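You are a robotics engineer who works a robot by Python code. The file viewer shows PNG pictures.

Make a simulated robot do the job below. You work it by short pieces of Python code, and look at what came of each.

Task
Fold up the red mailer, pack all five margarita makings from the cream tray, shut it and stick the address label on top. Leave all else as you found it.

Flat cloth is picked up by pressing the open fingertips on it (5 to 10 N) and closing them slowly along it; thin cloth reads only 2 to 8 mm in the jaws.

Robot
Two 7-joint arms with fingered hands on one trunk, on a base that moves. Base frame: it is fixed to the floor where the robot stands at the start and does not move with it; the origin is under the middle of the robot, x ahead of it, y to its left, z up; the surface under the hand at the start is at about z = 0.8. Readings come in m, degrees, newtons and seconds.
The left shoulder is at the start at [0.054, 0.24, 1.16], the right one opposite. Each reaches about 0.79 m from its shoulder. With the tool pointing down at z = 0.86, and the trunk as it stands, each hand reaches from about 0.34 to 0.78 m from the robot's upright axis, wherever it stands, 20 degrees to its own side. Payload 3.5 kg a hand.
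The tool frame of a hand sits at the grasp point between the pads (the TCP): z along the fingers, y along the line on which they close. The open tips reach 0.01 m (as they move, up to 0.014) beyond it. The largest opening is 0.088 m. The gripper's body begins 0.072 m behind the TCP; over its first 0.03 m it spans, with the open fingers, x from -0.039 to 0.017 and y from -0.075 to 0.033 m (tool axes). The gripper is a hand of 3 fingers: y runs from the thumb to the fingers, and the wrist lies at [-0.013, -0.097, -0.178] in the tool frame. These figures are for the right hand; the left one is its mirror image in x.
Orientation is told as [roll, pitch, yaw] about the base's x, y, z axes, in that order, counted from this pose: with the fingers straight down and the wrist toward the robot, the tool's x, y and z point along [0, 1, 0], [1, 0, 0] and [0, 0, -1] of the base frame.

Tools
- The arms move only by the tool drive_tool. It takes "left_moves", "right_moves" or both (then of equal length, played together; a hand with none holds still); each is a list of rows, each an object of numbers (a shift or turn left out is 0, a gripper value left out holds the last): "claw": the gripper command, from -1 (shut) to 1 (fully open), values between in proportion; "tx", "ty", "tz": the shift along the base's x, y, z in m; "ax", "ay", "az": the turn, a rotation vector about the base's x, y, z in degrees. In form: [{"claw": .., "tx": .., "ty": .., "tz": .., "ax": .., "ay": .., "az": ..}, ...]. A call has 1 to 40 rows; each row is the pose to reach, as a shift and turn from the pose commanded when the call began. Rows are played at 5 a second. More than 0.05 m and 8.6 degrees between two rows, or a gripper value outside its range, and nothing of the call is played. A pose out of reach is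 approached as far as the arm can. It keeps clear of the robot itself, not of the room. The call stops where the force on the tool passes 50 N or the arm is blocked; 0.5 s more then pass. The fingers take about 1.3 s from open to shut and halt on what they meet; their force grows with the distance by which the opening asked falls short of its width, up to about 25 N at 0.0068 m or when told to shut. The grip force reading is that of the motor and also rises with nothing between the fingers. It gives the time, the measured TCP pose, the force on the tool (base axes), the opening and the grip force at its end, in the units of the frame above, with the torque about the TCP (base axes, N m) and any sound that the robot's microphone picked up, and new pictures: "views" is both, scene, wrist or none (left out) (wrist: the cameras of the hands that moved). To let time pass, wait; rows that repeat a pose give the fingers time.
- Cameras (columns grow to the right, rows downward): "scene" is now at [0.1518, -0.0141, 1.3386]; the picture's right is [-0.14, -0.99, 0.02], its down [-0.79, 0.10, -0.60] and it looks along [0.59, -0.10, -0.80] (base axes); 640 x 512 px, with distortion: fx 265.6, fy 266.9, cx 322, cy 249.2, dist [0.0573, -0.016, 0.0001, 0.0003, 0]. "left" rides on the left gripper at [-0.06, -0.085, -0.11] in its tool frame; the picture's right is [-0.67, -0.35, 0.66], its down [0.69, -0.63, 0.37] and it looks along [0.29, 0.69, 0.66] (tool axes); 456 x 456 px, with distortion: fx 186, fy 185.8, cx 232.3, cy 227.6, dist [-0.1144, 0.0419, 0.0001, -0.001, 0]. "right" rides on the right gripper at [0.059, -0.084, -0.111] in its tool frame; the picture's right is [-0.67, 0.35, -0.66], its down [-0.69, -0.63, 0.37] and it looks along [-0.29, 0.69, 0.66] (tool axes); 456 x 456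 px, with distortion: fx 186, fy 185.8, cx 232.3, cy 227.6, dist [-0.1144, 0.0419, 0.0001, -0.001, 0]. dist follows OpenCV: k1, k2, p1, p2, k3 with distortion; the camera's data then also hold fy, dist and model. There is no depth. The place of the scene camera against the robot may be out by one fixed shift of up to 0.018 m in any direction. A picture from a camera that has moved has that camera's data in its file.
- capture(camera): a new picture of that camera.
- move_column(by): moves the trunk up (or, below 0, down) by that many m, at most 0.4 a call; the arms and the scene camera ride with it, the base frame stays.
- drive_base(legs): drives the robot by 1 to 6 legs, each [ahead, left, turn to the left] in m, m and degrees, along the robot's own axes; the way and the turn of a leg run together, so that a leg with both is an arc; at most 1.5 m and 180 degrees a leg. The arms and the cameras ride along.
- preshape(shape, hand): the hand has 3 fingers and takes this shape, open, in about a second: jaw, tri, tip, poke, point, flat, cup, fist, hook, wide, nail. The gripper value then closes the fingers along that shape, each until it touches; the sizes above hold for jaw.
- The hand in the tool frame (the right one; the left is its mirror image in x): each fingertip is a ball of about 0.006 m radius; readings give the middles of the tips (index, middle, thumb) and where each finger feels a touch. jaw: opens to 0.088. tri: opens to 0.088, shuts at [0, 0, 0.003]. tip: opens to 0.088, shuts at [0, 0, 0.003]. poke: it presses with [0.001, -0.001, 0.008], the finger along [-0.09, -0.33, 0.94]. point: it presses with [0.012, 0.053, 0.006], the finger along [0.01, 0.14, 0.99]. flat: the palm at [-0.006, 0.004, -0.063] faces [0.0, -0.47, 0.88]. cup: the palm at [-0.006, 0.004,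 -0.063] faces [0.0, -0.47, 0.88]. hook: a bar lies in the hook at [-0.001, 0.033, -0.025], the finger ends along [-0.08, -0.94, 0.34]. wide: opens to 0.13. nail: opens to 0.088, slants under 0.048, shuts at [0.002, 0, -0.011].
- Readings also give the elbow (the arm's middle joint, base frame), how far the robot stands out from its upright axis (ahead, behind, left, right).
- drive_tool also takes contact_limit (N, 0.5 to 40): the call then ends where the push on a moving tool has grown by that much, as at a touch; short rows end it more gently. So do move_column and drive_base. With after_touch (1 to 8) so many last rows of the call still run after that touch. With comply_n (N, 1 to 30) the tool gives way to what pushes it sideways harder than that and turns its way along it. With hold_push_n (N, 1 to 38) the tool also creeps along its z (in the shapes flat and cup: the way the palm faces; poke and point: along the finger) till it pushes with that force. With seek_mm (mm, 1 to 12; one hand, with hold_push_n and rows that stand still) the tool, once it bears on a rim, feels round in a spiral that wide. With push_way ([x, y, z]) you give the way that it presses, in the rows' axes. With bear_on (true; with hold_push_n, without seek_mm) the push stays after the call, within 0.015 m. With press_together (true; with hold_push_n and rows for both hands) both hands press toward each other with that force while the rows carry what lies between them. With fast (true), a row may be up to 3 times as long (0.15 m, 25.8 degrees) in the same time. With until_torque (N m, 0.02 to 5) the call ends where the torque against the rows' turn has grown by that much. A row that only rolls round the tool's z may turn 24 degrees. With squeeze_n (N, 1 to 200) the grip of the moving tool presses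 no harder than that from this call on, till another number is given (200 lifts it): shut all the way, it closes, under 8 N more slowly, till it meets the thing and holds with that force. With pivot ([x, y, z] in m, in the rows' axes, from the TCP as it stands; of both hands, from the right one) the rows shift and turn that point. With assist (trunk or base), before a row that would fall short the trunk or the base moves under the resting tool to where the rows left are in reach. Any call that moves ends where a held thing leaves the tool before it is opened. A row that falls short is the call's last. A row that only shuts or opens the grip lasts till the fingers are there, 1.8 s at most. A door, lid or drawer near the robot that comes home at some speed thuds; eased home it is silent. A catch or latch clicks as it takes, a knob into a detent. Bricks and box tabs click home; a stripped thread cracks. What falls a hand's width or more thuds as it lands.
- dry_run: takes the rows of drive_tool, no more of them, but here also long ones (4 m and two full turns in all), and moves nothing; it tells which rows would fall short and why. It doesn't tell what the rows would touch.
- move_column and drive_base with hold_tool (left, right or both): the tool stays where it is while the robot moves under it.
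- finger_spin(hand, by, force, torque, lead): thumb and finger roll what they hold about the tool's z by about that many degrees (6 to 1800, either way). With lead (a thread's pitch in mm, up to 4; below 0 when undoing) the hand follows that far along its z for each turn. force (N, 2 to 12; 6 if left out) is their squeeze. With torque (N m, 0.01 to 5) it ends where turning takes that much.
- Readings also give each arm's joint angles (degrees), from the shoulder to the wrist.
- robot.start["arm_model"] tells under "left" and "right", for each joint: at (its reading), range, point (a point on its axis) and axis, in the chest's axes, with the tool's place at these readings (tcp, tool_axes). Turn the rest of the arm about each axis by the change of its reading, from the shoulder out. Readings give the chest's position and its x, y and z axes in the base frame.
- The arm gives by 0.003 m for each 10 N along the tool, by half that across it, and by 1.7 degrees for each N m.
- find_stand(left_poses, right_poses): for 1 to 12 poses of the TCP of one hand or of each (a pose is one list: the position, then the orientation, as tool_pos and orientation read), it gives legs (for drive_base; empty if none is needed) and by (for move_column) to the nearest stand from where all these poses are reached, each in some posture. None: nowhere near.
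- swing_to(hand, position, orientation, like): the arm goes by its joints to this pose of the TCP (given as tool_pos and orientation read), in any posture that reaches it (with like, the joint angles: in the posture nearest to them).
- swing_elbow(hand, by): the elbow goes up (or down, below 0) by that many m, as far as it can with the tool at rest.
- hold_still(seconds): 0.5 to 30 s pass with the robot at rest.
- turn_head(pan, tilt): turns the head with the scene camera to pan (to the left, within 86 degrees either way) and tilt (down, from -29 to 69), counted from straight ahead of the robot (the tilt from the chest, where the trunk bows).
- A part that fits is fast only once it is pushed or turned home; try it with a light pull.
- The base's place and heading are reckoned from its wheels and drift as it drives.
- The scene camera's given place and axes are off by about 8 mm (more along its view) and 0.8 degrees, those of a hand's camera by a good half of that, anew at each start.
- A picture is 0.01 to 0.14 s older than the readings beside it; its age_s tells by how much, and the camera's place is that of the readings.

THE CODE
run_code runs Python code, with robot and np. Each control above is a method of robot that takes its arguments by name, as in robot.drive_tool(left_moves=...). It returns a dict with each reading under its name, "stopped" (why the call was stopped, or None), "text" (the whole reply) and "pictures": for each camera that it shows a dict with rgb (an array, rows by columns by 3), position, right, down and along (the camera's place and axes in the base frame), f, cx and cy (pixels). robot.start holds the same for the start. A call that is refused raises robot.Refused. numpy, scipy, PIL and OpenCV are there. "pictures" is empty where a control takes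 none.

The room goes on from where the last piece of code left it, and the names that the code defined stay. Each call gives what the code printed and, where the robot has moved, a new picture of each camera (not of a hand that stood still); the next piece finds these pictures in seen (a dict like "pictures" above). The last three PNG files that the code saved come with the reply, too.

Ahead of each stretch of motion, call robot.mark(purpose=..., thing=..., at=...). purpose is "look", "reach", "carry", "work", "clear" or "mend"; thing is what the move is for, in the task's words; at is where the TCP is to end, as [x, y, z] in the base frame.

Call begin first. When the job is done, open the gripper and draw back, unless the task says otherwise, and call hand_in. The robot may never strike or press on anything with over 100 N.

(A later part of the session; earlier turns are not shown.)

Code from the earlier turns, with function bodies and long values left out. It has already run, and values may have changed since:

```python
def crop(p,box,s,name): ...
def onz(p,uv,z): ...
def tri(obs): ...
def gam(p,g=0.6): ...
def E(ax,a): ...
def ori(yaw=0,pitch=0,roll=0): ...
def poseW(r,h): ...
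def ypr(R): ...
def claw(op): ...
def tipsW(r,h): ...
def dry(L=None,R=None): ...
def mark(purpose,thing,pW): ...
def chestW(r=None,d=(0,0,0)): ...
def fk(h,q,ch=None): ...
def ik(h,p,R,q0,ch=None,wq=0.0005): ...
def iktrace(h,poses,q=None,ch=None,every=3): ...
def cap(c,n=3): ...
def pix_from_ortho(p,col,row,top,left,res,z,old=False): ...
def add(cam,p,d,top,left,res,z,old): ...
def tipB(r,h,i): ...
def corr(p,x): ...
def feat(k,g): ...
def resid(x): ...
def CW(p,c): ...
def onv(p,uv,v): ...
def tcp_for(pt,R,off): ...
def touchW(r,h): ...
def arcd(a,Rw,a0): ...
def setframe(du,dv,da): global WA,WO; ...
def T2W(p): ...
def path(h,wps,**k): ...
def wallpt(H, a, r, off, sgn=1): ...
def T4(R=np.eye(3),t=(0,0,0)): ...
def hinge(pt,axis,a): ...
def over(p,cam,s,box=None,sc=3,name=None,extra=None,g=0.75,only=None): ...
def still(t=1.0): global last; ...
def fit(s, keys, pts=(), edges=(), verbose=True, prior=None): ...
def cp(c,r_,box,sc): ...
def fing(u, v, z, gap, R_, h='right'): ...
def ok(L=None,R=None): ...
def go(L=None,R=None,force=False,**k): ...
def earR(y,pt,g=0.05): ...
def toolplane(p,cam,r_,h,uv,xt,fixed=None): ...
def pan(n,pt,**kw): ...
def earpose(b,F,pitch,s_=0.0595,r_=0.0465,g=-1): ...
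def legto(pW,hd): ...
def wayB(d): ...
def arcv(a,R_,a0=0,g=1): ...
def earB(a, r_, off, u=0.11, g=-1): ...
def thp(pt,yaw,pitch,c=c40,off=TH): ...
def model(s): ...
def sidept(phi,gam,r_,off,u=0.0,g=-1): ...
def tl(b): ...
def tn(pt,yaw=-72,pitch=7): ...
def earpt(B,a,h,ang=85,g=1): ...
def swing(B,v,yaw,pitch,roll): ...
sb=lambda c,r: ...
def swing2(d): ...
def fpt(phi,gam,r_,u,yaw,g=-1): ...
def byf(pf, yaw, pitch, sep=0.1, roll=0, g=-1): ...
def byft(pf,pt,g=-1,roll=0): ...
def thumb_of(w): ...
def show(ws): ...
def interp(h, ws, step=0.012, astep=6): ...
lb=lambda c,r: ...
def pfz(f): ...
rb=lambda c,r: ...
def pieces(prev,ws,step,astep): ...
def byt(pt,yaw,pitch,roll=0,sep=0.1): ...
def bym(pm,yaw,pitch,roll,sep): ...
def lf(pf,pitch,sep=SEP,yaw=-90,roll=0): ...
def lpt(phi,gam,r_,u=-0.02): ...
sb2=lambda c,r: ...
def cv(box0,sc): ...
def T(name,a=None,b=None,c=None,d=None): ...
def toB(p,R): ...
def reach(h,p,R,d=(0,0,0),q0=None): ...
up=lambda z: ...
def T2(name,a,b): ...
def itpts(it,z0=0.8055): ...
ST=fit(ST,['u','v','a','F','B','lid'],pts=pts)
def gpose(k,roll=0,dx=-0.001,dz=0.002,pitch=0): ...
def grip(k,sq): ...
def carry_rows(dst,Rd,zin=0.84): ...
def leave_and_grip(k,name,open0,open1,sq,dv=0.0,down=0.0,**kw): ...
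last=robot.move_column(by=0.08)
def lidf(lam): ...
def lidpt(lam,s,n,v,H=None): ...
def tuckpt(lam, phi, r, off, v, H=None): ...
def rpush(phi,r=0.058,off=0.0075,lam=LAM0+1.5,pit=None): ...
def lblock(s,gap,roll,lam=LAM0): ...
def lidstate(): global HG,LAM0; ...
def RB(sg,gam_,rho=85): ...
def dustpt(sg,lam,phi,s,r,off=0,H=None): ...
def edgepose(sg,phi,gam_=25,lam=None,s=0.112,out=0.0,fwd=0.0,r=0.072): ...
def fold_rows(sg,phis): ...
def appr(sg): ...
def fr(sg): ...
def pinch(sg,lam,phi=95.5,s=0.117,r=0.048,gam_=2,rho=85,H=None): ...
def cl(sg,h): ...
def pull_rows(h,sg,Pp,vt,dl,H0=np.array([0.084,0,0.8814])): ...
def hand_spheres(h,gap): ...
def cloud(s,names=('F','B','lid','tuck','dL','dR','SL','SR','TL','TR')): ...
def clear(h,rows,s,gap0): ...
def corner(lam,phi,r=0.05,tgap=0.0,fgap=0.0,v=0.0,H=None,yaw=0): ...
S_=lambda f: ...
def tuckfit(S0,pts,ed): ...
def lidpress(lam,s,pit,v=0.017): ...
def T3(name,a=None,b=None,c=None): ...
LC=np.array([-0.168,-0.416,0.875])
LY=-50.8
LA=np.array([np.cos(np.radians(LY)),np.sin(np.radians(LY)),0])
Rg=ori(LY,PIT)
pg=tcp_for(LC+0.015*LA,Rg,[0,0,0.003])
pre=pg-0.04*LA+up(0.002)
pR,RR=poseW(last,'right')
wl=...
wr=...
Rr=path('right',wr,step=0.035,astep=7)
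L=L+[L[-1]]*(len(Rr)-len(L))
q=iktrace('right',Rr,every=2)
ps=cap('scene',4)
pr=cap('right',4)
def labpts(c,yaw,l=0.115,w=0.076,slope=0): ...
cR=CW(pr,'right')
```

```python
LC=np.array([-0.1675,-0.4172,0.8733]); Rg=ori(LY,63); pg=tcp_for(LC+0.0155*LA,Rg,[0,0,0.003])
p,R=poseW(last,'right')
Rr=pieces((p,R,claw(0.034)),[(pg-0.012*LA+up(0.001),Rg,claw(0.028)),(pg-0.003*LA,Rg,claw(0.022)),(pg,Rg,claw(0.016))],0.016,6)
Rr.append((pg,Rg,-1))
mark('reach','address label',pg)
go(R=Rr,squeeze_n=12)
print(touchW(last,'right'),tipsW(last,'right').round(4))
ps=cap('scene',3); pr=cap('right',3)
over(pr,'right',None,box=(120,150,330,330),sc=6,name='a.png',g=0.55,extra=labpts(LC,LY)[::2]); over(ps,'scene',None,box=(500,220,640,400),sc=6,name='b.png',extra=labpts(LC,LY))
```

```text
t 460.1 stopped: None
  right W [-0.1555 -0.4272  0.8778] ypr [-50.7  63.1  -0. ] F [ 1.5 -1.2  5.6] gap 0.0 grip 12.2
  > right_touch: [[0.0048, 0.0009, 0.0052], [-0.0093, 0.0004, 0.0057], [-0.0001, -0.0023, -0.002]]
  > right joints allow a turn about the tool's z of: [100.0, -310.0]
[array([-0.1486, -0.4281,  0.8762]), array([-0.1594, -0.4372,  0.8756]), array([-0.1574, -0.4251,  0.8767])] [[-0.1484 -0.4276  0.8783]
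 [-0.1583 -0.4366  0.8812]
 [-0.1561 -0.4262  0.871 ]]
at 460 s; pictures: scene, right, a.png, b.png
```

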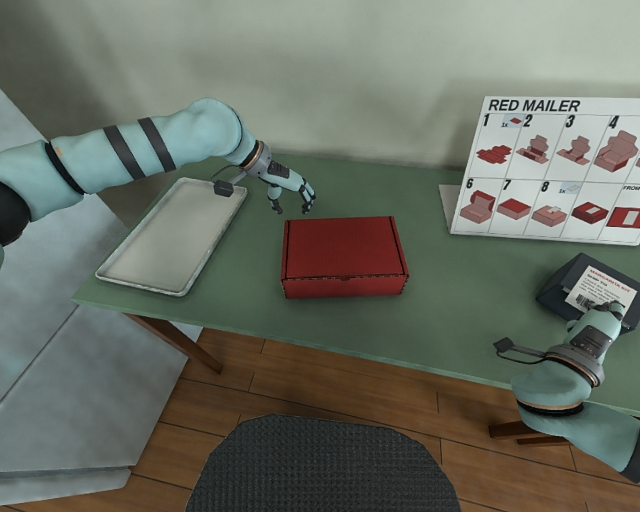

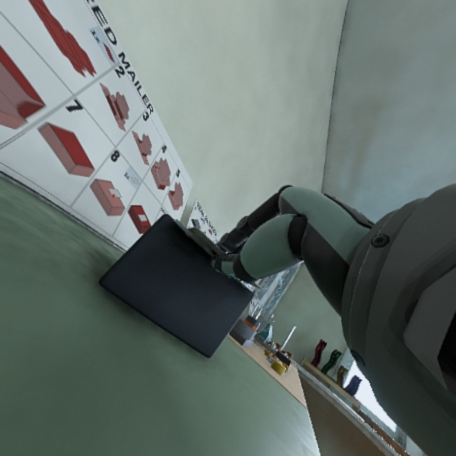

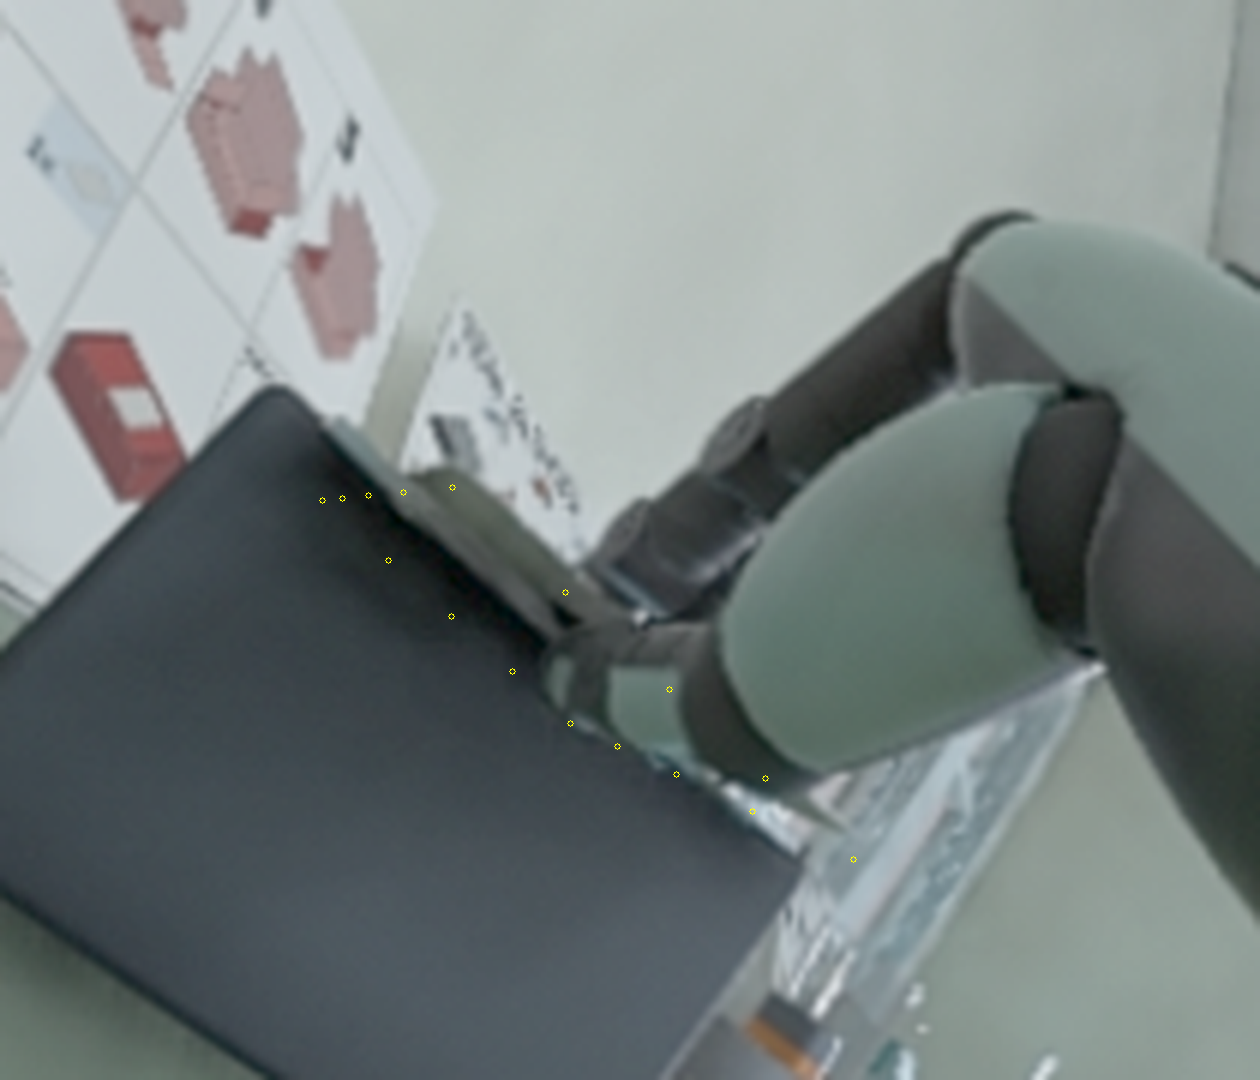

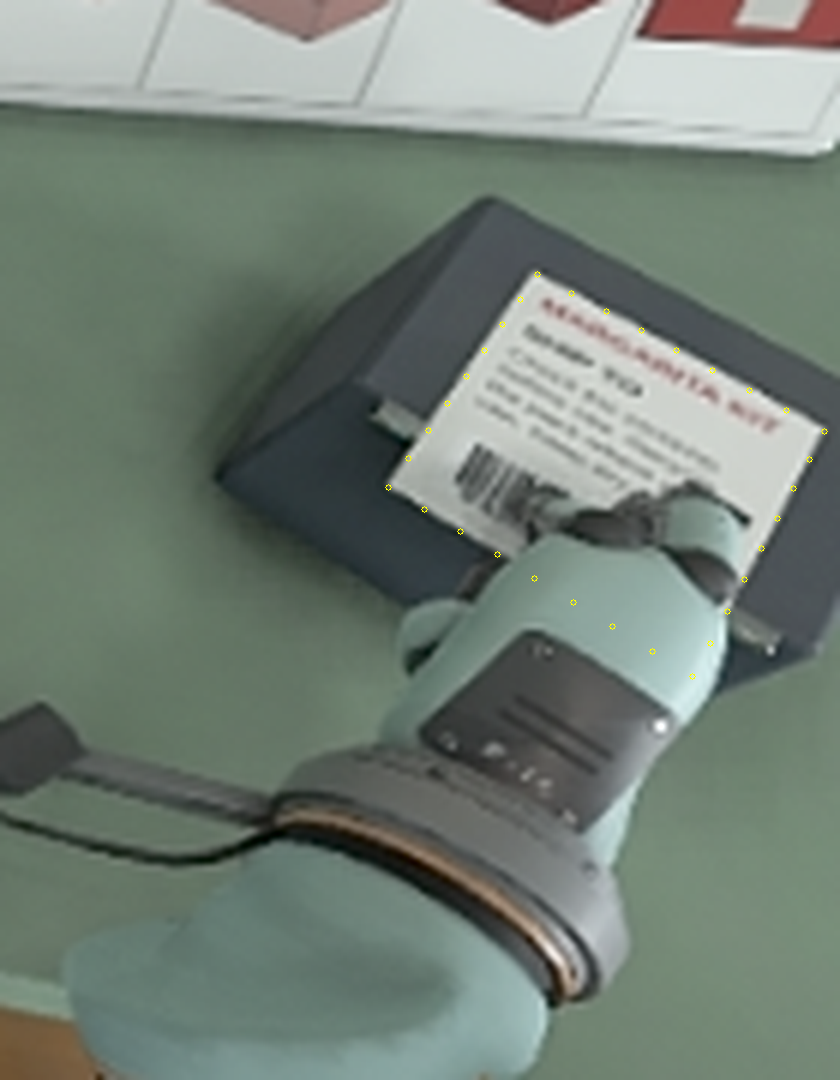

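```python
p,R=poseW(last,'right')
Rr=[(p+up(z)-b*LA,ori(LY,pt)) for z,b,pt in ((0.004,0.0,63),(0.011,0.001,63.5),(0.021,0.003,65),(0.034,0.007,67),(0.047,0.013,69),(0.057,0.02,70.5),(0.062,0.025,71))]
mark('carry','address label',Rr[-1][0])
go(R=Rr)
print(touchW(last,'right'))
ps=cap('scene',4); pr=cap('right',3); pl=cap('left',3)
crop(gam(pr,0.6),(100,130,330,350),5,'a.png'); crop(gam(ps,0.8),(500,210,640,400),6,'b.png'); crop(gam(pl,0.7),(200,0,330,120),8,'c.png')
```

```text
t 461.9 stopped: None
  right W [-0.1737 -0.4085  0.9366] ypr [-50.6  70.7  -0.1] F [ 0.6 -0.5  0. ] gap 0.0003 grip 12.1
  > right_touch: [[0.0032, -0.0013, 0.0021], [-0.0101, -0.0006, 0.0009], [0.0001, -0.0008, 0.0021]]
  > right joints allow a turn about the tool's z of: [100.0, -290.0]
[array([-0.1702, -0.4076,  0.9347]), array([-0.1811, -0.4154,  0.9357]), array([-0.1725, -0.4097,  0.9352])]
at 462 s; pictures: scene, right, a.png, b.png, c.png
```

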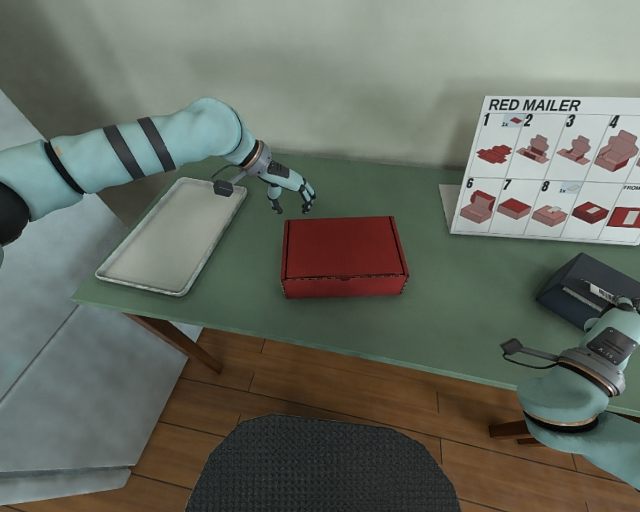

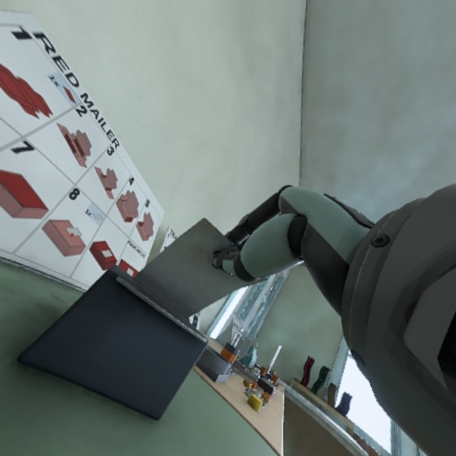

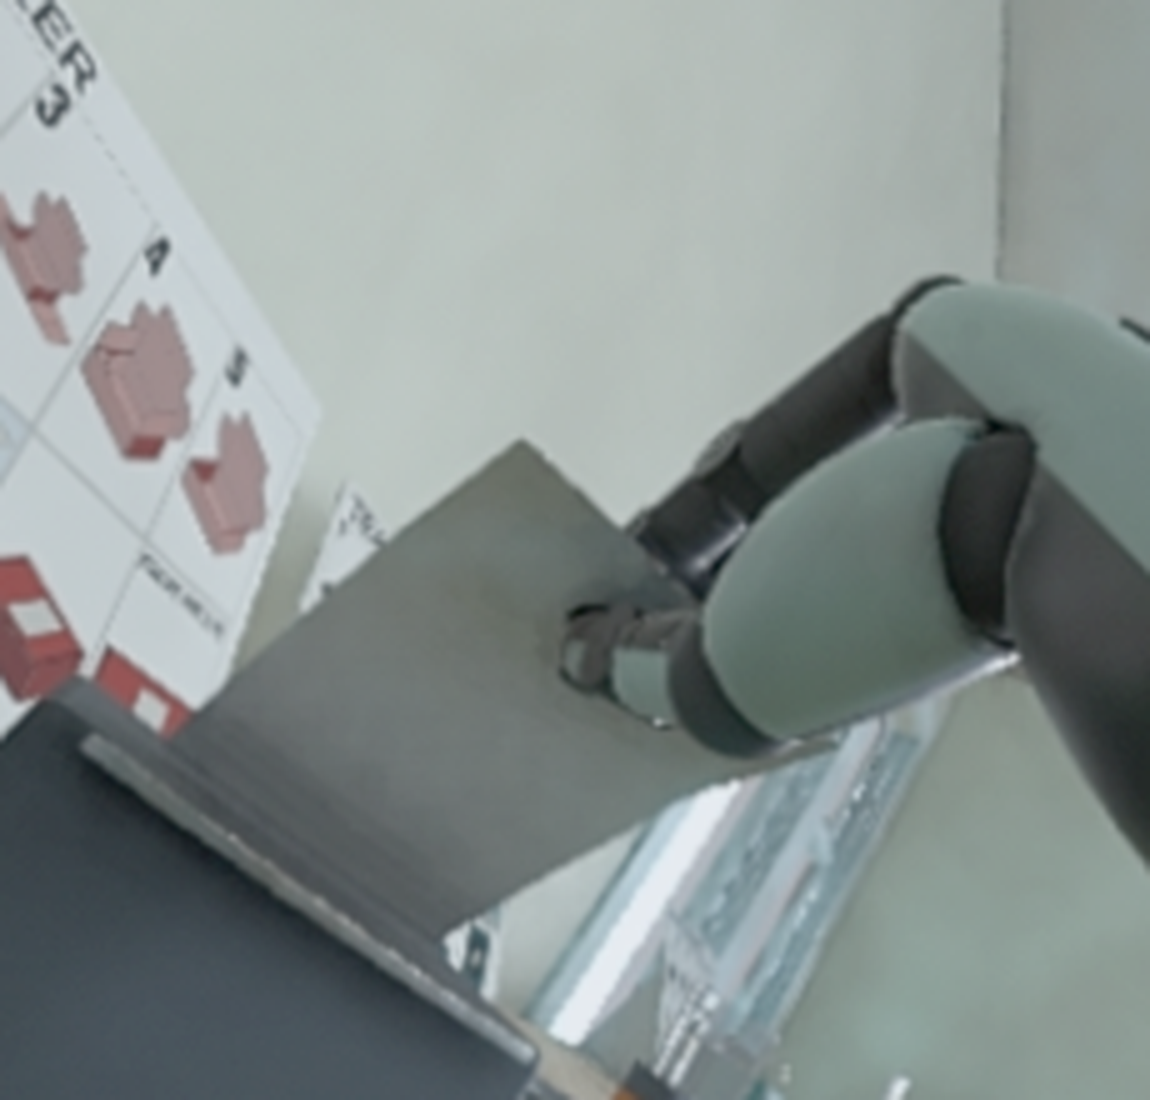

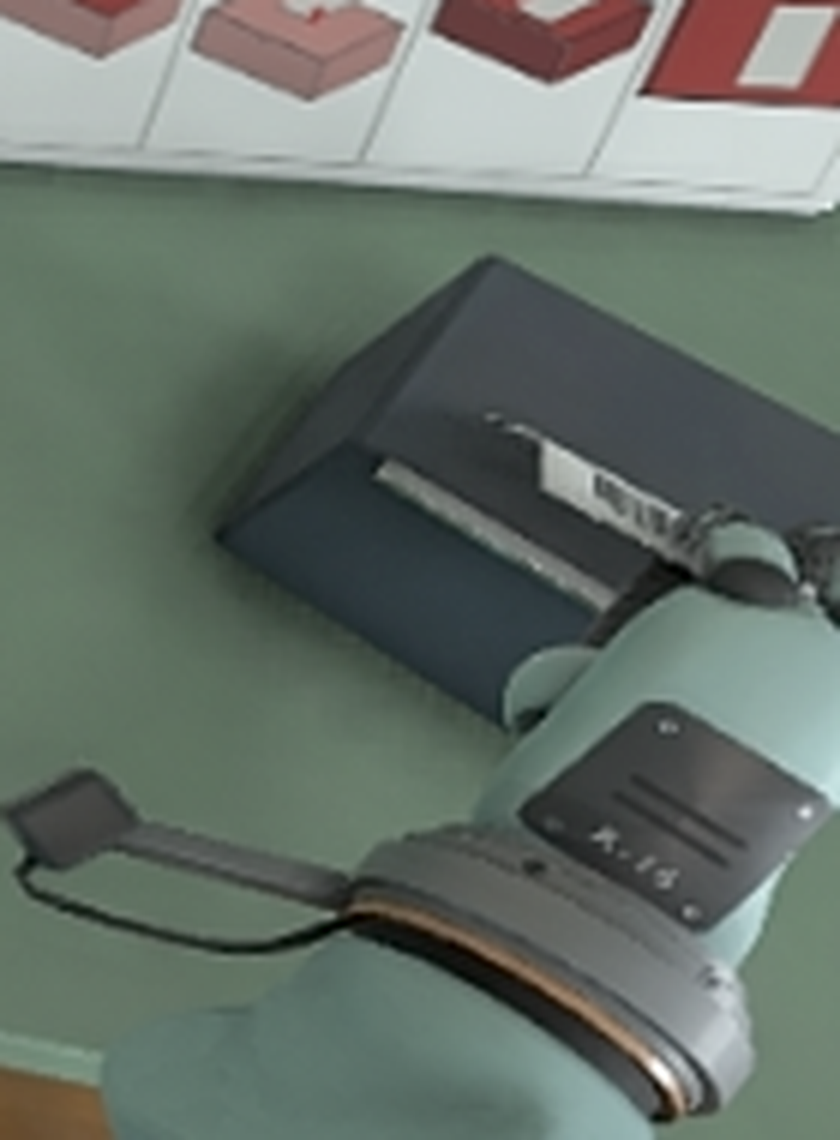

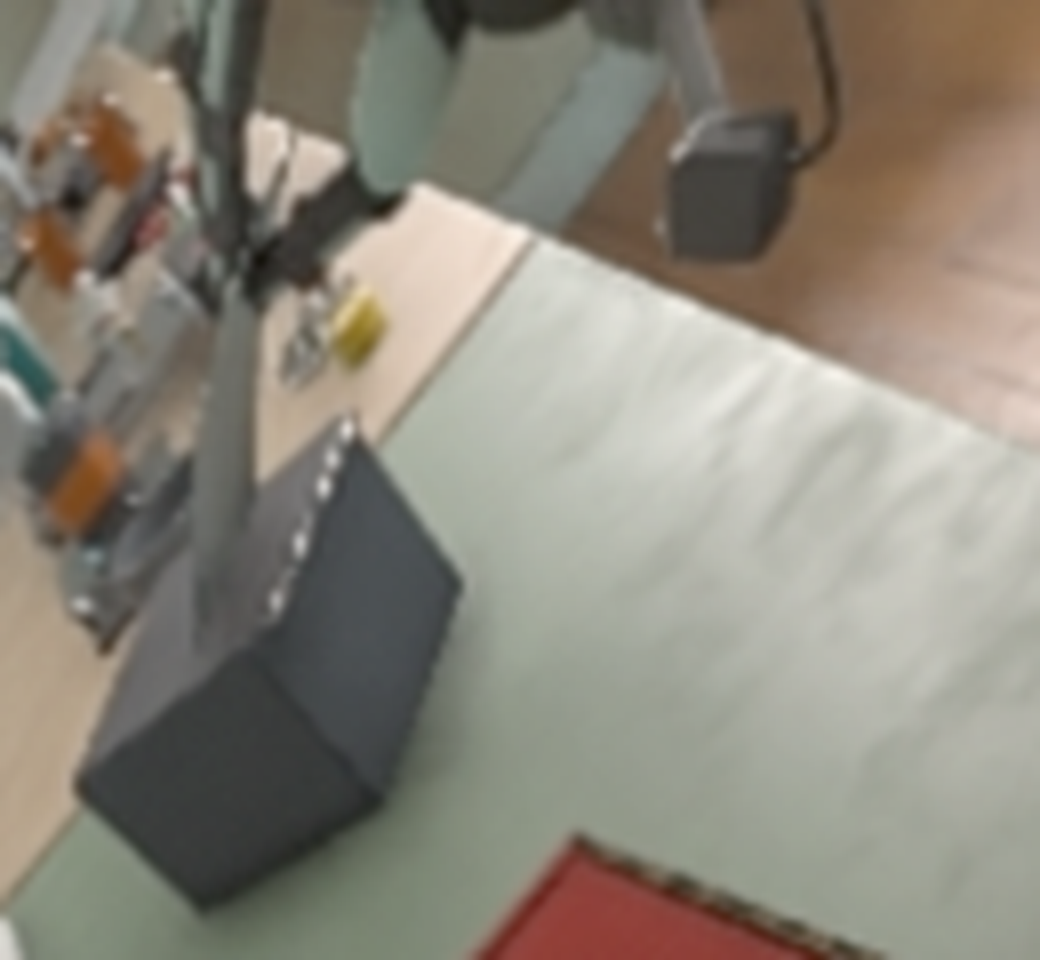

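```python
p,R=poseW(last,'right')
hov=np.array([-0.03,-0.018,0.992])
wr=[(np.array([-0.16,-0.40,0.975]),ori(-47,74)),(np.array([-0.10,-0.32,0.992]),ori(-30,76)),(np.array([-0.045,-0.19,0.995]),ori(-8,77)),(hov,ori(0,77))]
Rr=path('right',wr,step=0.03,astep=6); print(len(Rr)); iktrace('right',Rr,every=4)
mark('carry','address label',[-0.04,-0.018,0.90])
go(R=Rr)
print(touchW(last,'right'))
ps=cap('scene',4); pr=cap('right',3); pl=cap('left',3)
crop(gam(pr,0.6),(60,100,340,380),4,'a.png'); crop(gam(ps,0.8),(260,170,450,340),6,'b.png'); crop(gam(pl,0.7),(150,0,400,250),5,'c.png')
```

```text
16
   right 0 [-0.168 -0.406  0.958] [   3.   68.  -43.  129.  -20. -128.  150.] err 0.0 0.0 elbow [-0.5  -0.45  1.03]
   right 4 [-0.1   -0.321  0.992] [  20.   68.  -56.  130.  -30. -115.  143.] err 0.0 0.0 elbow [-0.44 -0.45  1.03]
   right 8 [-0.049 -0.208  0.995] [  35.   60.  -69.  127.  -38. -101.  137.] err 0.0 0.0 elbow [-0.37 -0.43  1.02]
   right 12 [-0.033 -0.087  0.994] [  43.   43.  -75.  121.  -39. -100.  128.] err 0.0 0.0 elbow [-0.31 -0.36  0.98]
   right 15 [-0.03  -0.018  0.992] [  47.   32.  -77.  116.  -39. -100.  125.] err 0.0 0.0 elbow [-0.28 -0.31  0.96]
t 466.3 stopped: None
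  right W [-0.0293 -0.0188  0.9926] ypr [-0.4 77.4  0.2] F [ 0.7  0.  -0.9] gap 0.0007 grip 11.8
  > right_touch: [[0.0053, -0.0021, 0.0025], [-0.0103, 0.0001, 0.002], [0.0002, -0.001, 0.003]]
  > right joints allow a turn about the tool's z of: [80.0, -170.0]
[array([-0.0273, -0.0135,  0.99  ]), array([-0.0273, -0.0291,  0.9923]), array([-0.0266, -0.0186,  0.991 ])]
at 466 s; pictures: scene, right, a.png, b.png, c.png
```

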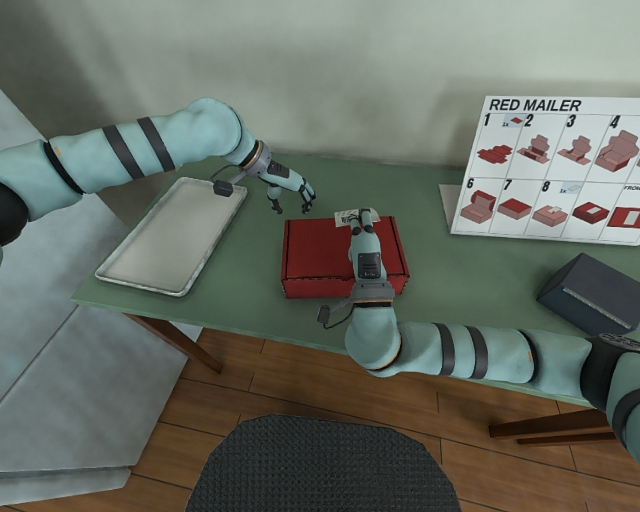

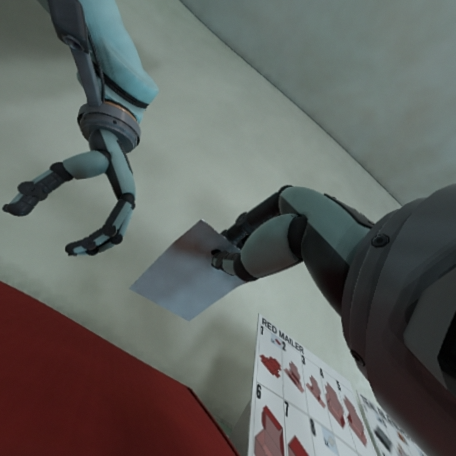

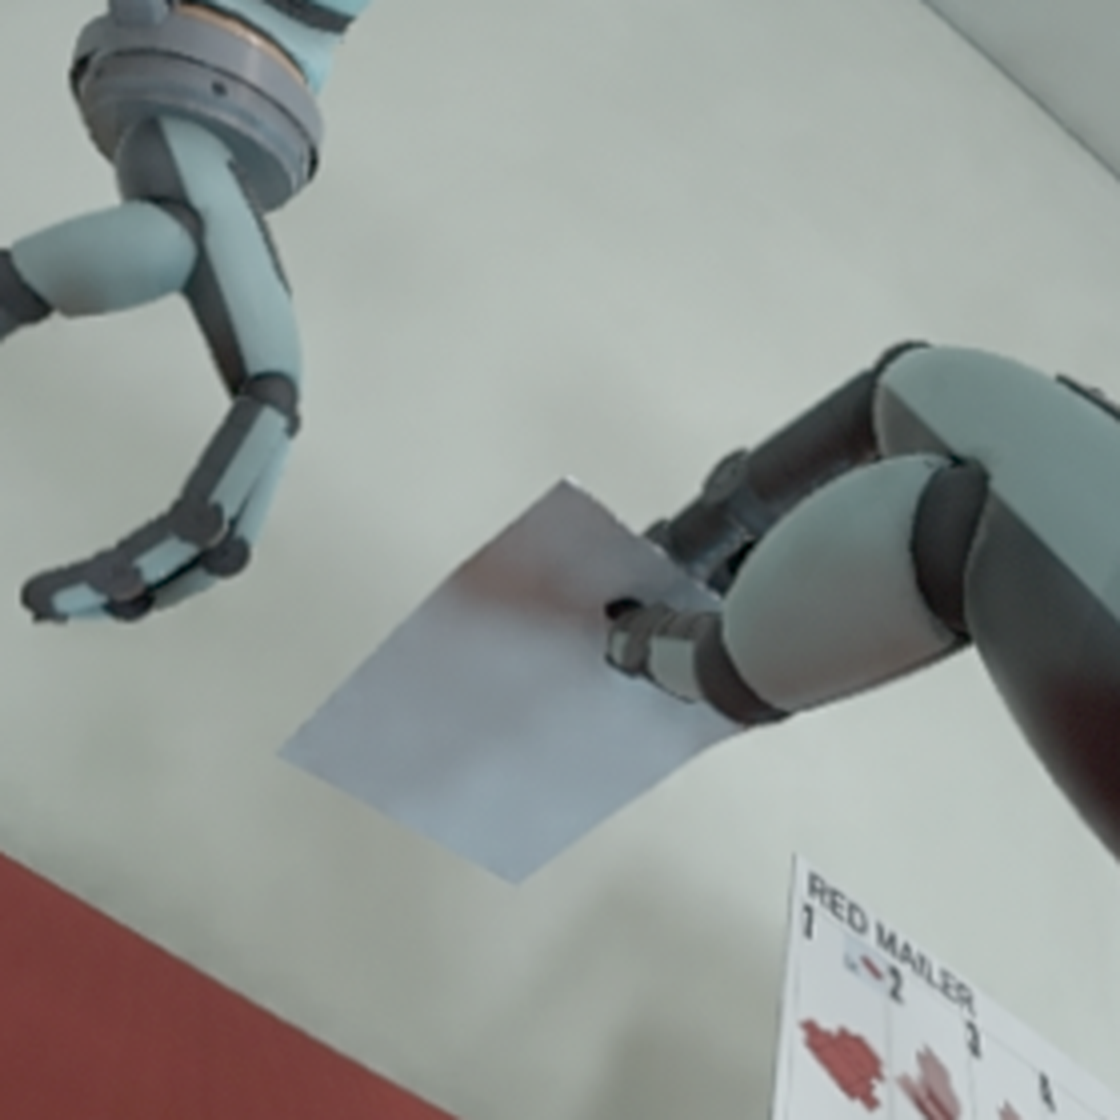

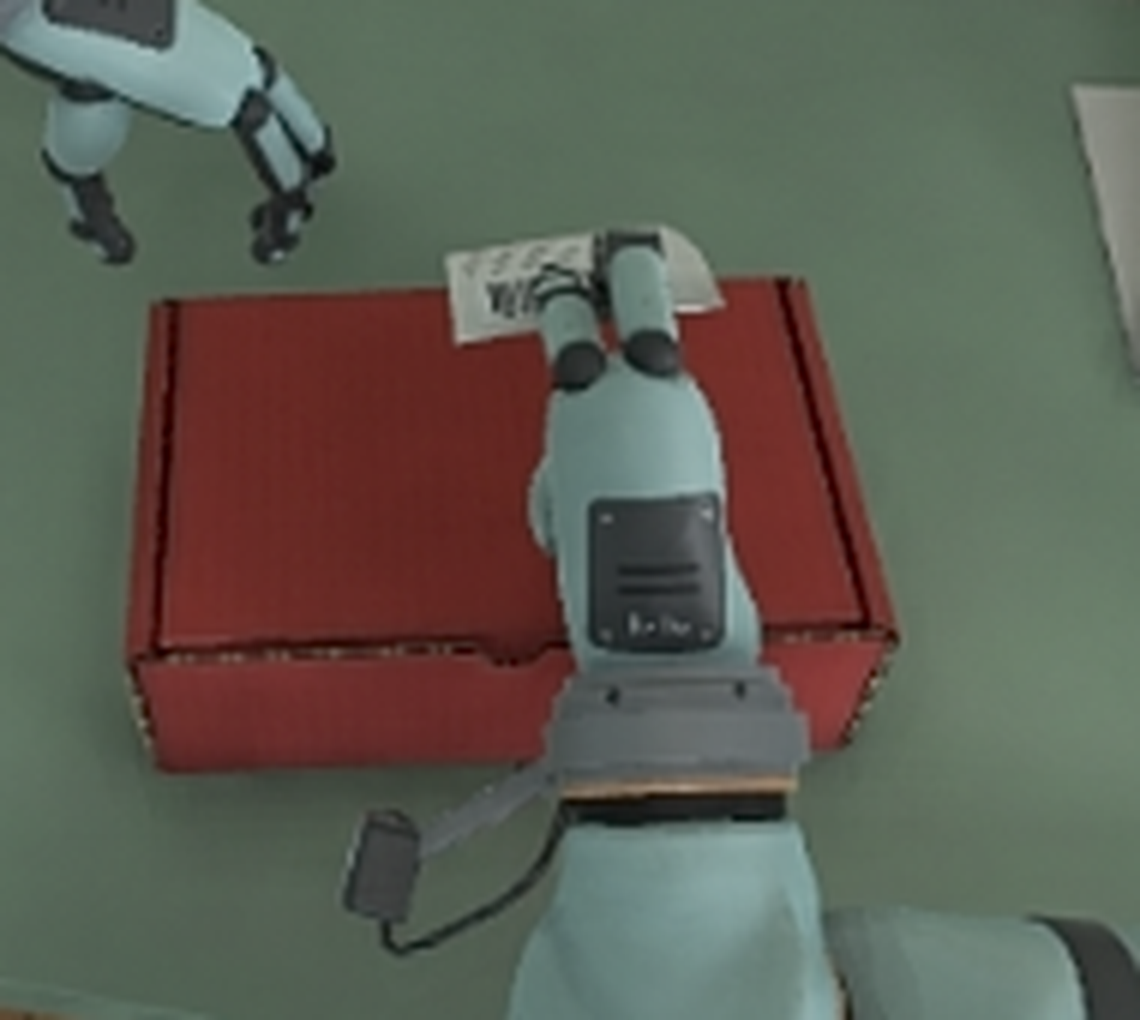

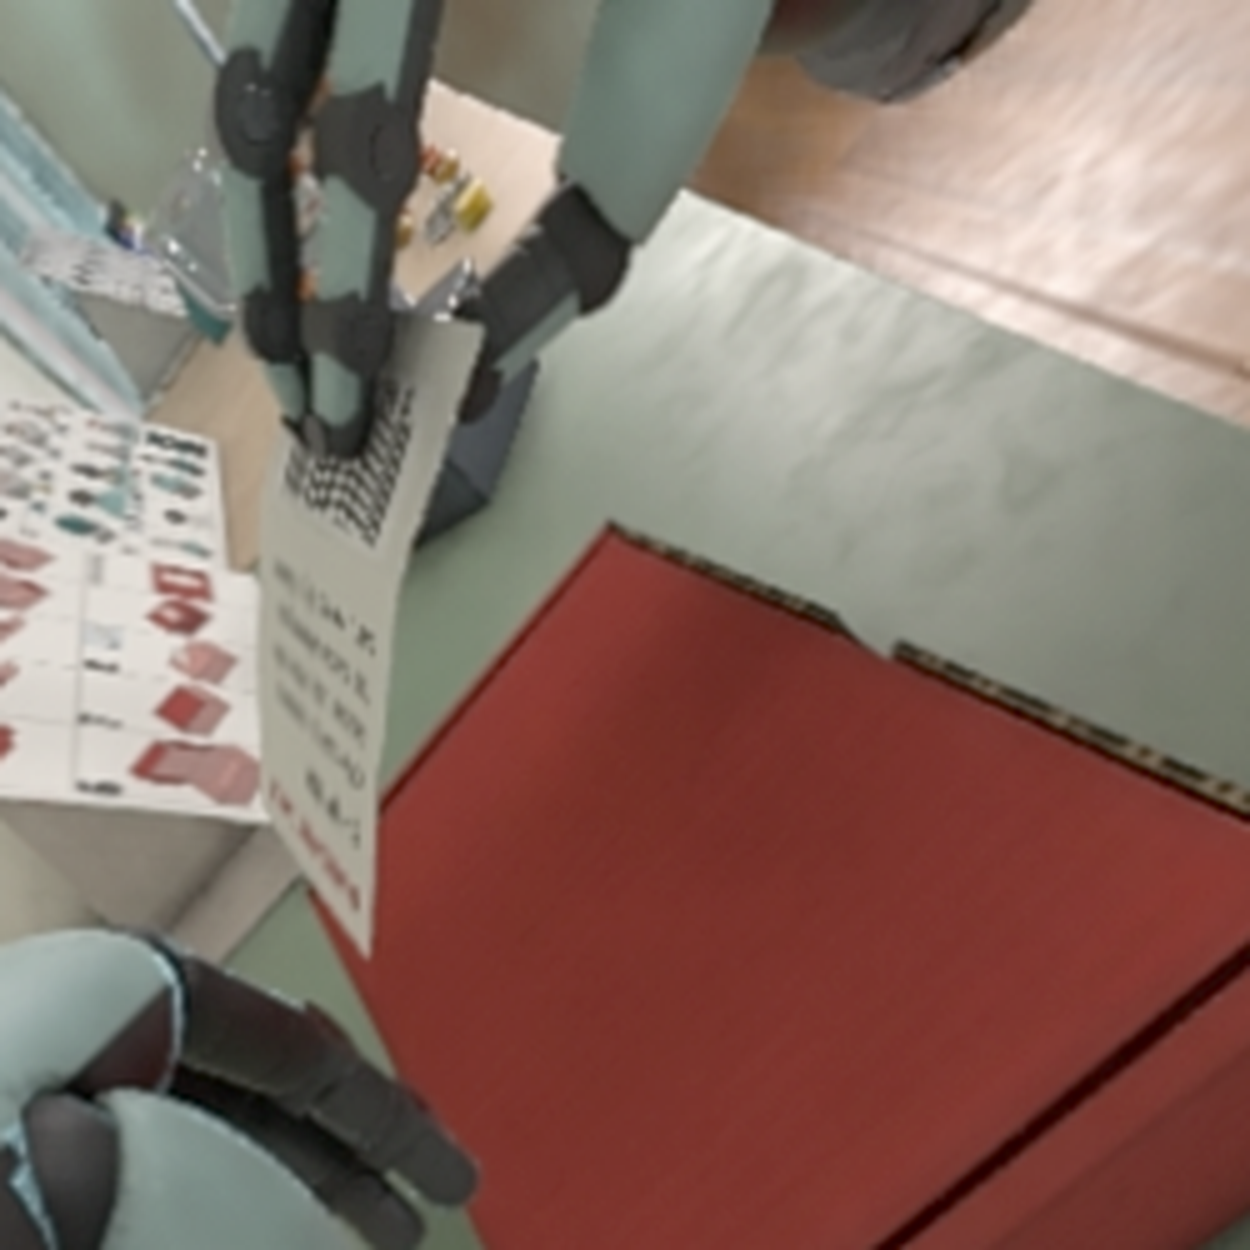

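```python
Ra=cv((60,100),4); La=cv((150,0),5); Sa=cv((260,170),6)
cR=CW(pr,'right'); cL=CW(pl,'left'); cS=CW(ps,'scene')
def T4_(name,r=None,l=None,s=None):
    obs=[(cam,f(*x)) for cam,f,x in((cR,Ra,r),(cL,La,l),(cS,Sa,s)) if x is not None]
    X,res=tri(obs); print(name,X.round(4),(np.array(res)*1000).round(1)); return X
nl=T4_('near-left',(565,478),(485,324),(458,345)); fl=T4_('far-left',(277,752),(369,960)); fr_=T4_('far-right',(516,885),(265,810))
print('near-right',onz(cS,Sa(724,305),nl[2]+0.003), onz(cS,Sa(724,305),nl[2]))
print(np.linalg.norm(fl-fr_),np.linalg.norm(fl-nl),'far edge yaw',np.degrees(np.arctan2(*(fl-fr_)[[1,0]]))-90,'axis yaw',np.degrees(np.arctan2(*(fl-nl)[[1,0]])))
```

```text
near-left [-0.045   0.0188  0.9932] [0.7 0.7 0.2]
far-left [0.0503 0.0147 0.9324] [0.6 0.6]
far-right [ 0.0521 -0.06    0.9407] [0.2 0.2]
near-right [-0.0361 -0.0578  0.9962] [-0.0334 -0.0587  0.9932]
0.0751484589526623 0.11311028793577403 far edge yaw 1.372450295280217 axis yaw -2.457617796343178
at 466 s; pictures: none, as the robot has not moved
```

```python
p,R=poseW(last,'right'); PN=np.array([-0.027,-0.0195,0.991]); offp=R.T@(PN-p)
Q=E('z',-1.8)@E('x',6.0); Fc=(fl+fr_)/2; rel=Q@(Fc-PN); print('far edge from pinch',rel)
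VT=-0.0187; UF=0.062; ZL=0.883
def lay(u,z,pit):
    Rn=E('y',77.4-pit)@Q@R; return (np.array([u,VT-rel[1],z])-Rn@offp,Rn)
c_=lay(UF-rel[0],ZL-rel[2],77.4)
Rr=path('right',[(c_[0]+up(0.02),c_[1]),c_],step=0.016)
Rr+=[lay(-0.0205,0.929,73),lay(-0.0245,0.921,68.5),lay(-0.028,0.913,64),lay(-0.0305,0.9075,60),lay(-0.0315,0.905,58)]
pL,RL=poseW(last,'left'); Rt=ori(-90,0,4); tack=np.array([0.046,VT,0.903])
Lp=path('left',[(np.array([0.056,0.04,0.933]),Rt),(tack+[0.002,0.003,0.014],Rt),(tack,Rt)],n=8)
L=[(pL,RL)]*(len(Rr)+2-len(Lp))+Lp; Rr+=[Rr[-1]]*2
print(len(Rr)); clear('right',Rr,ST,0.0)
mark('carry','address label',Rr[-1][0])
go(L=L,R=Rr)
print(touchW(last,'right'))
ps=cap('scene',4); pr=cap('right',3); pl=cap('left',3)
tp=labpts(np.array([UF-0.115,VT,ZL]),0)
over(pr,'right',None,box=(60,100,340,380),sc=4,name='a.png',g=0.6,extra=tp); over(ps,'scene',None,box=(260,170,450,340),sc=6,name='b.png',extra=tp); over(pl,'left',None,box=(150,100,420,370),sc=5,name='c.png',extra=tp)
```

```text
far edge from pinch [ 0.0782  0.0001 -0.0545]
11
right 61:tuck/10 47:lid/10 34:lid/10 20:lid/10 17:lid/10 15:lid/10 12:lid/9 8:lid/9 7:lid/9 7:lid/9 7:lid/9
t 469.0 stopped: None
  left W [ 0.0465 -0.0201  0.9039] ypr [-90.1  -0.1   4.2] F [-0.1 -0.3 -1.1] gap 0.0402 grip 0.0
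  right W [-0.0325 -0.0181  0.9087] ypr [-11.5  57.5   9.1] F [1.1 0.6 0. ] gap 0.0011 grip 12.1
  > right_touch: [[0.0062, -0.0013, 0.0033], [-0.0088, -0.0005, 0.0016], [0.0009, -0.001, 0.0032]]
  > left joints allow a turn about the tool's z of: [60.0, -130.0]
  > right joints allow a turn about the tool's z of: [60.0, -160.0]
[array([-0.03  , -0.0118,  0.9064]), array([-0.032 , -0.0268,  0.9067]), array([-0.0303, -0.0171,  0.9062])]
at 469 s; pictures: scene, right, left, a.png, b.png, c.png
```

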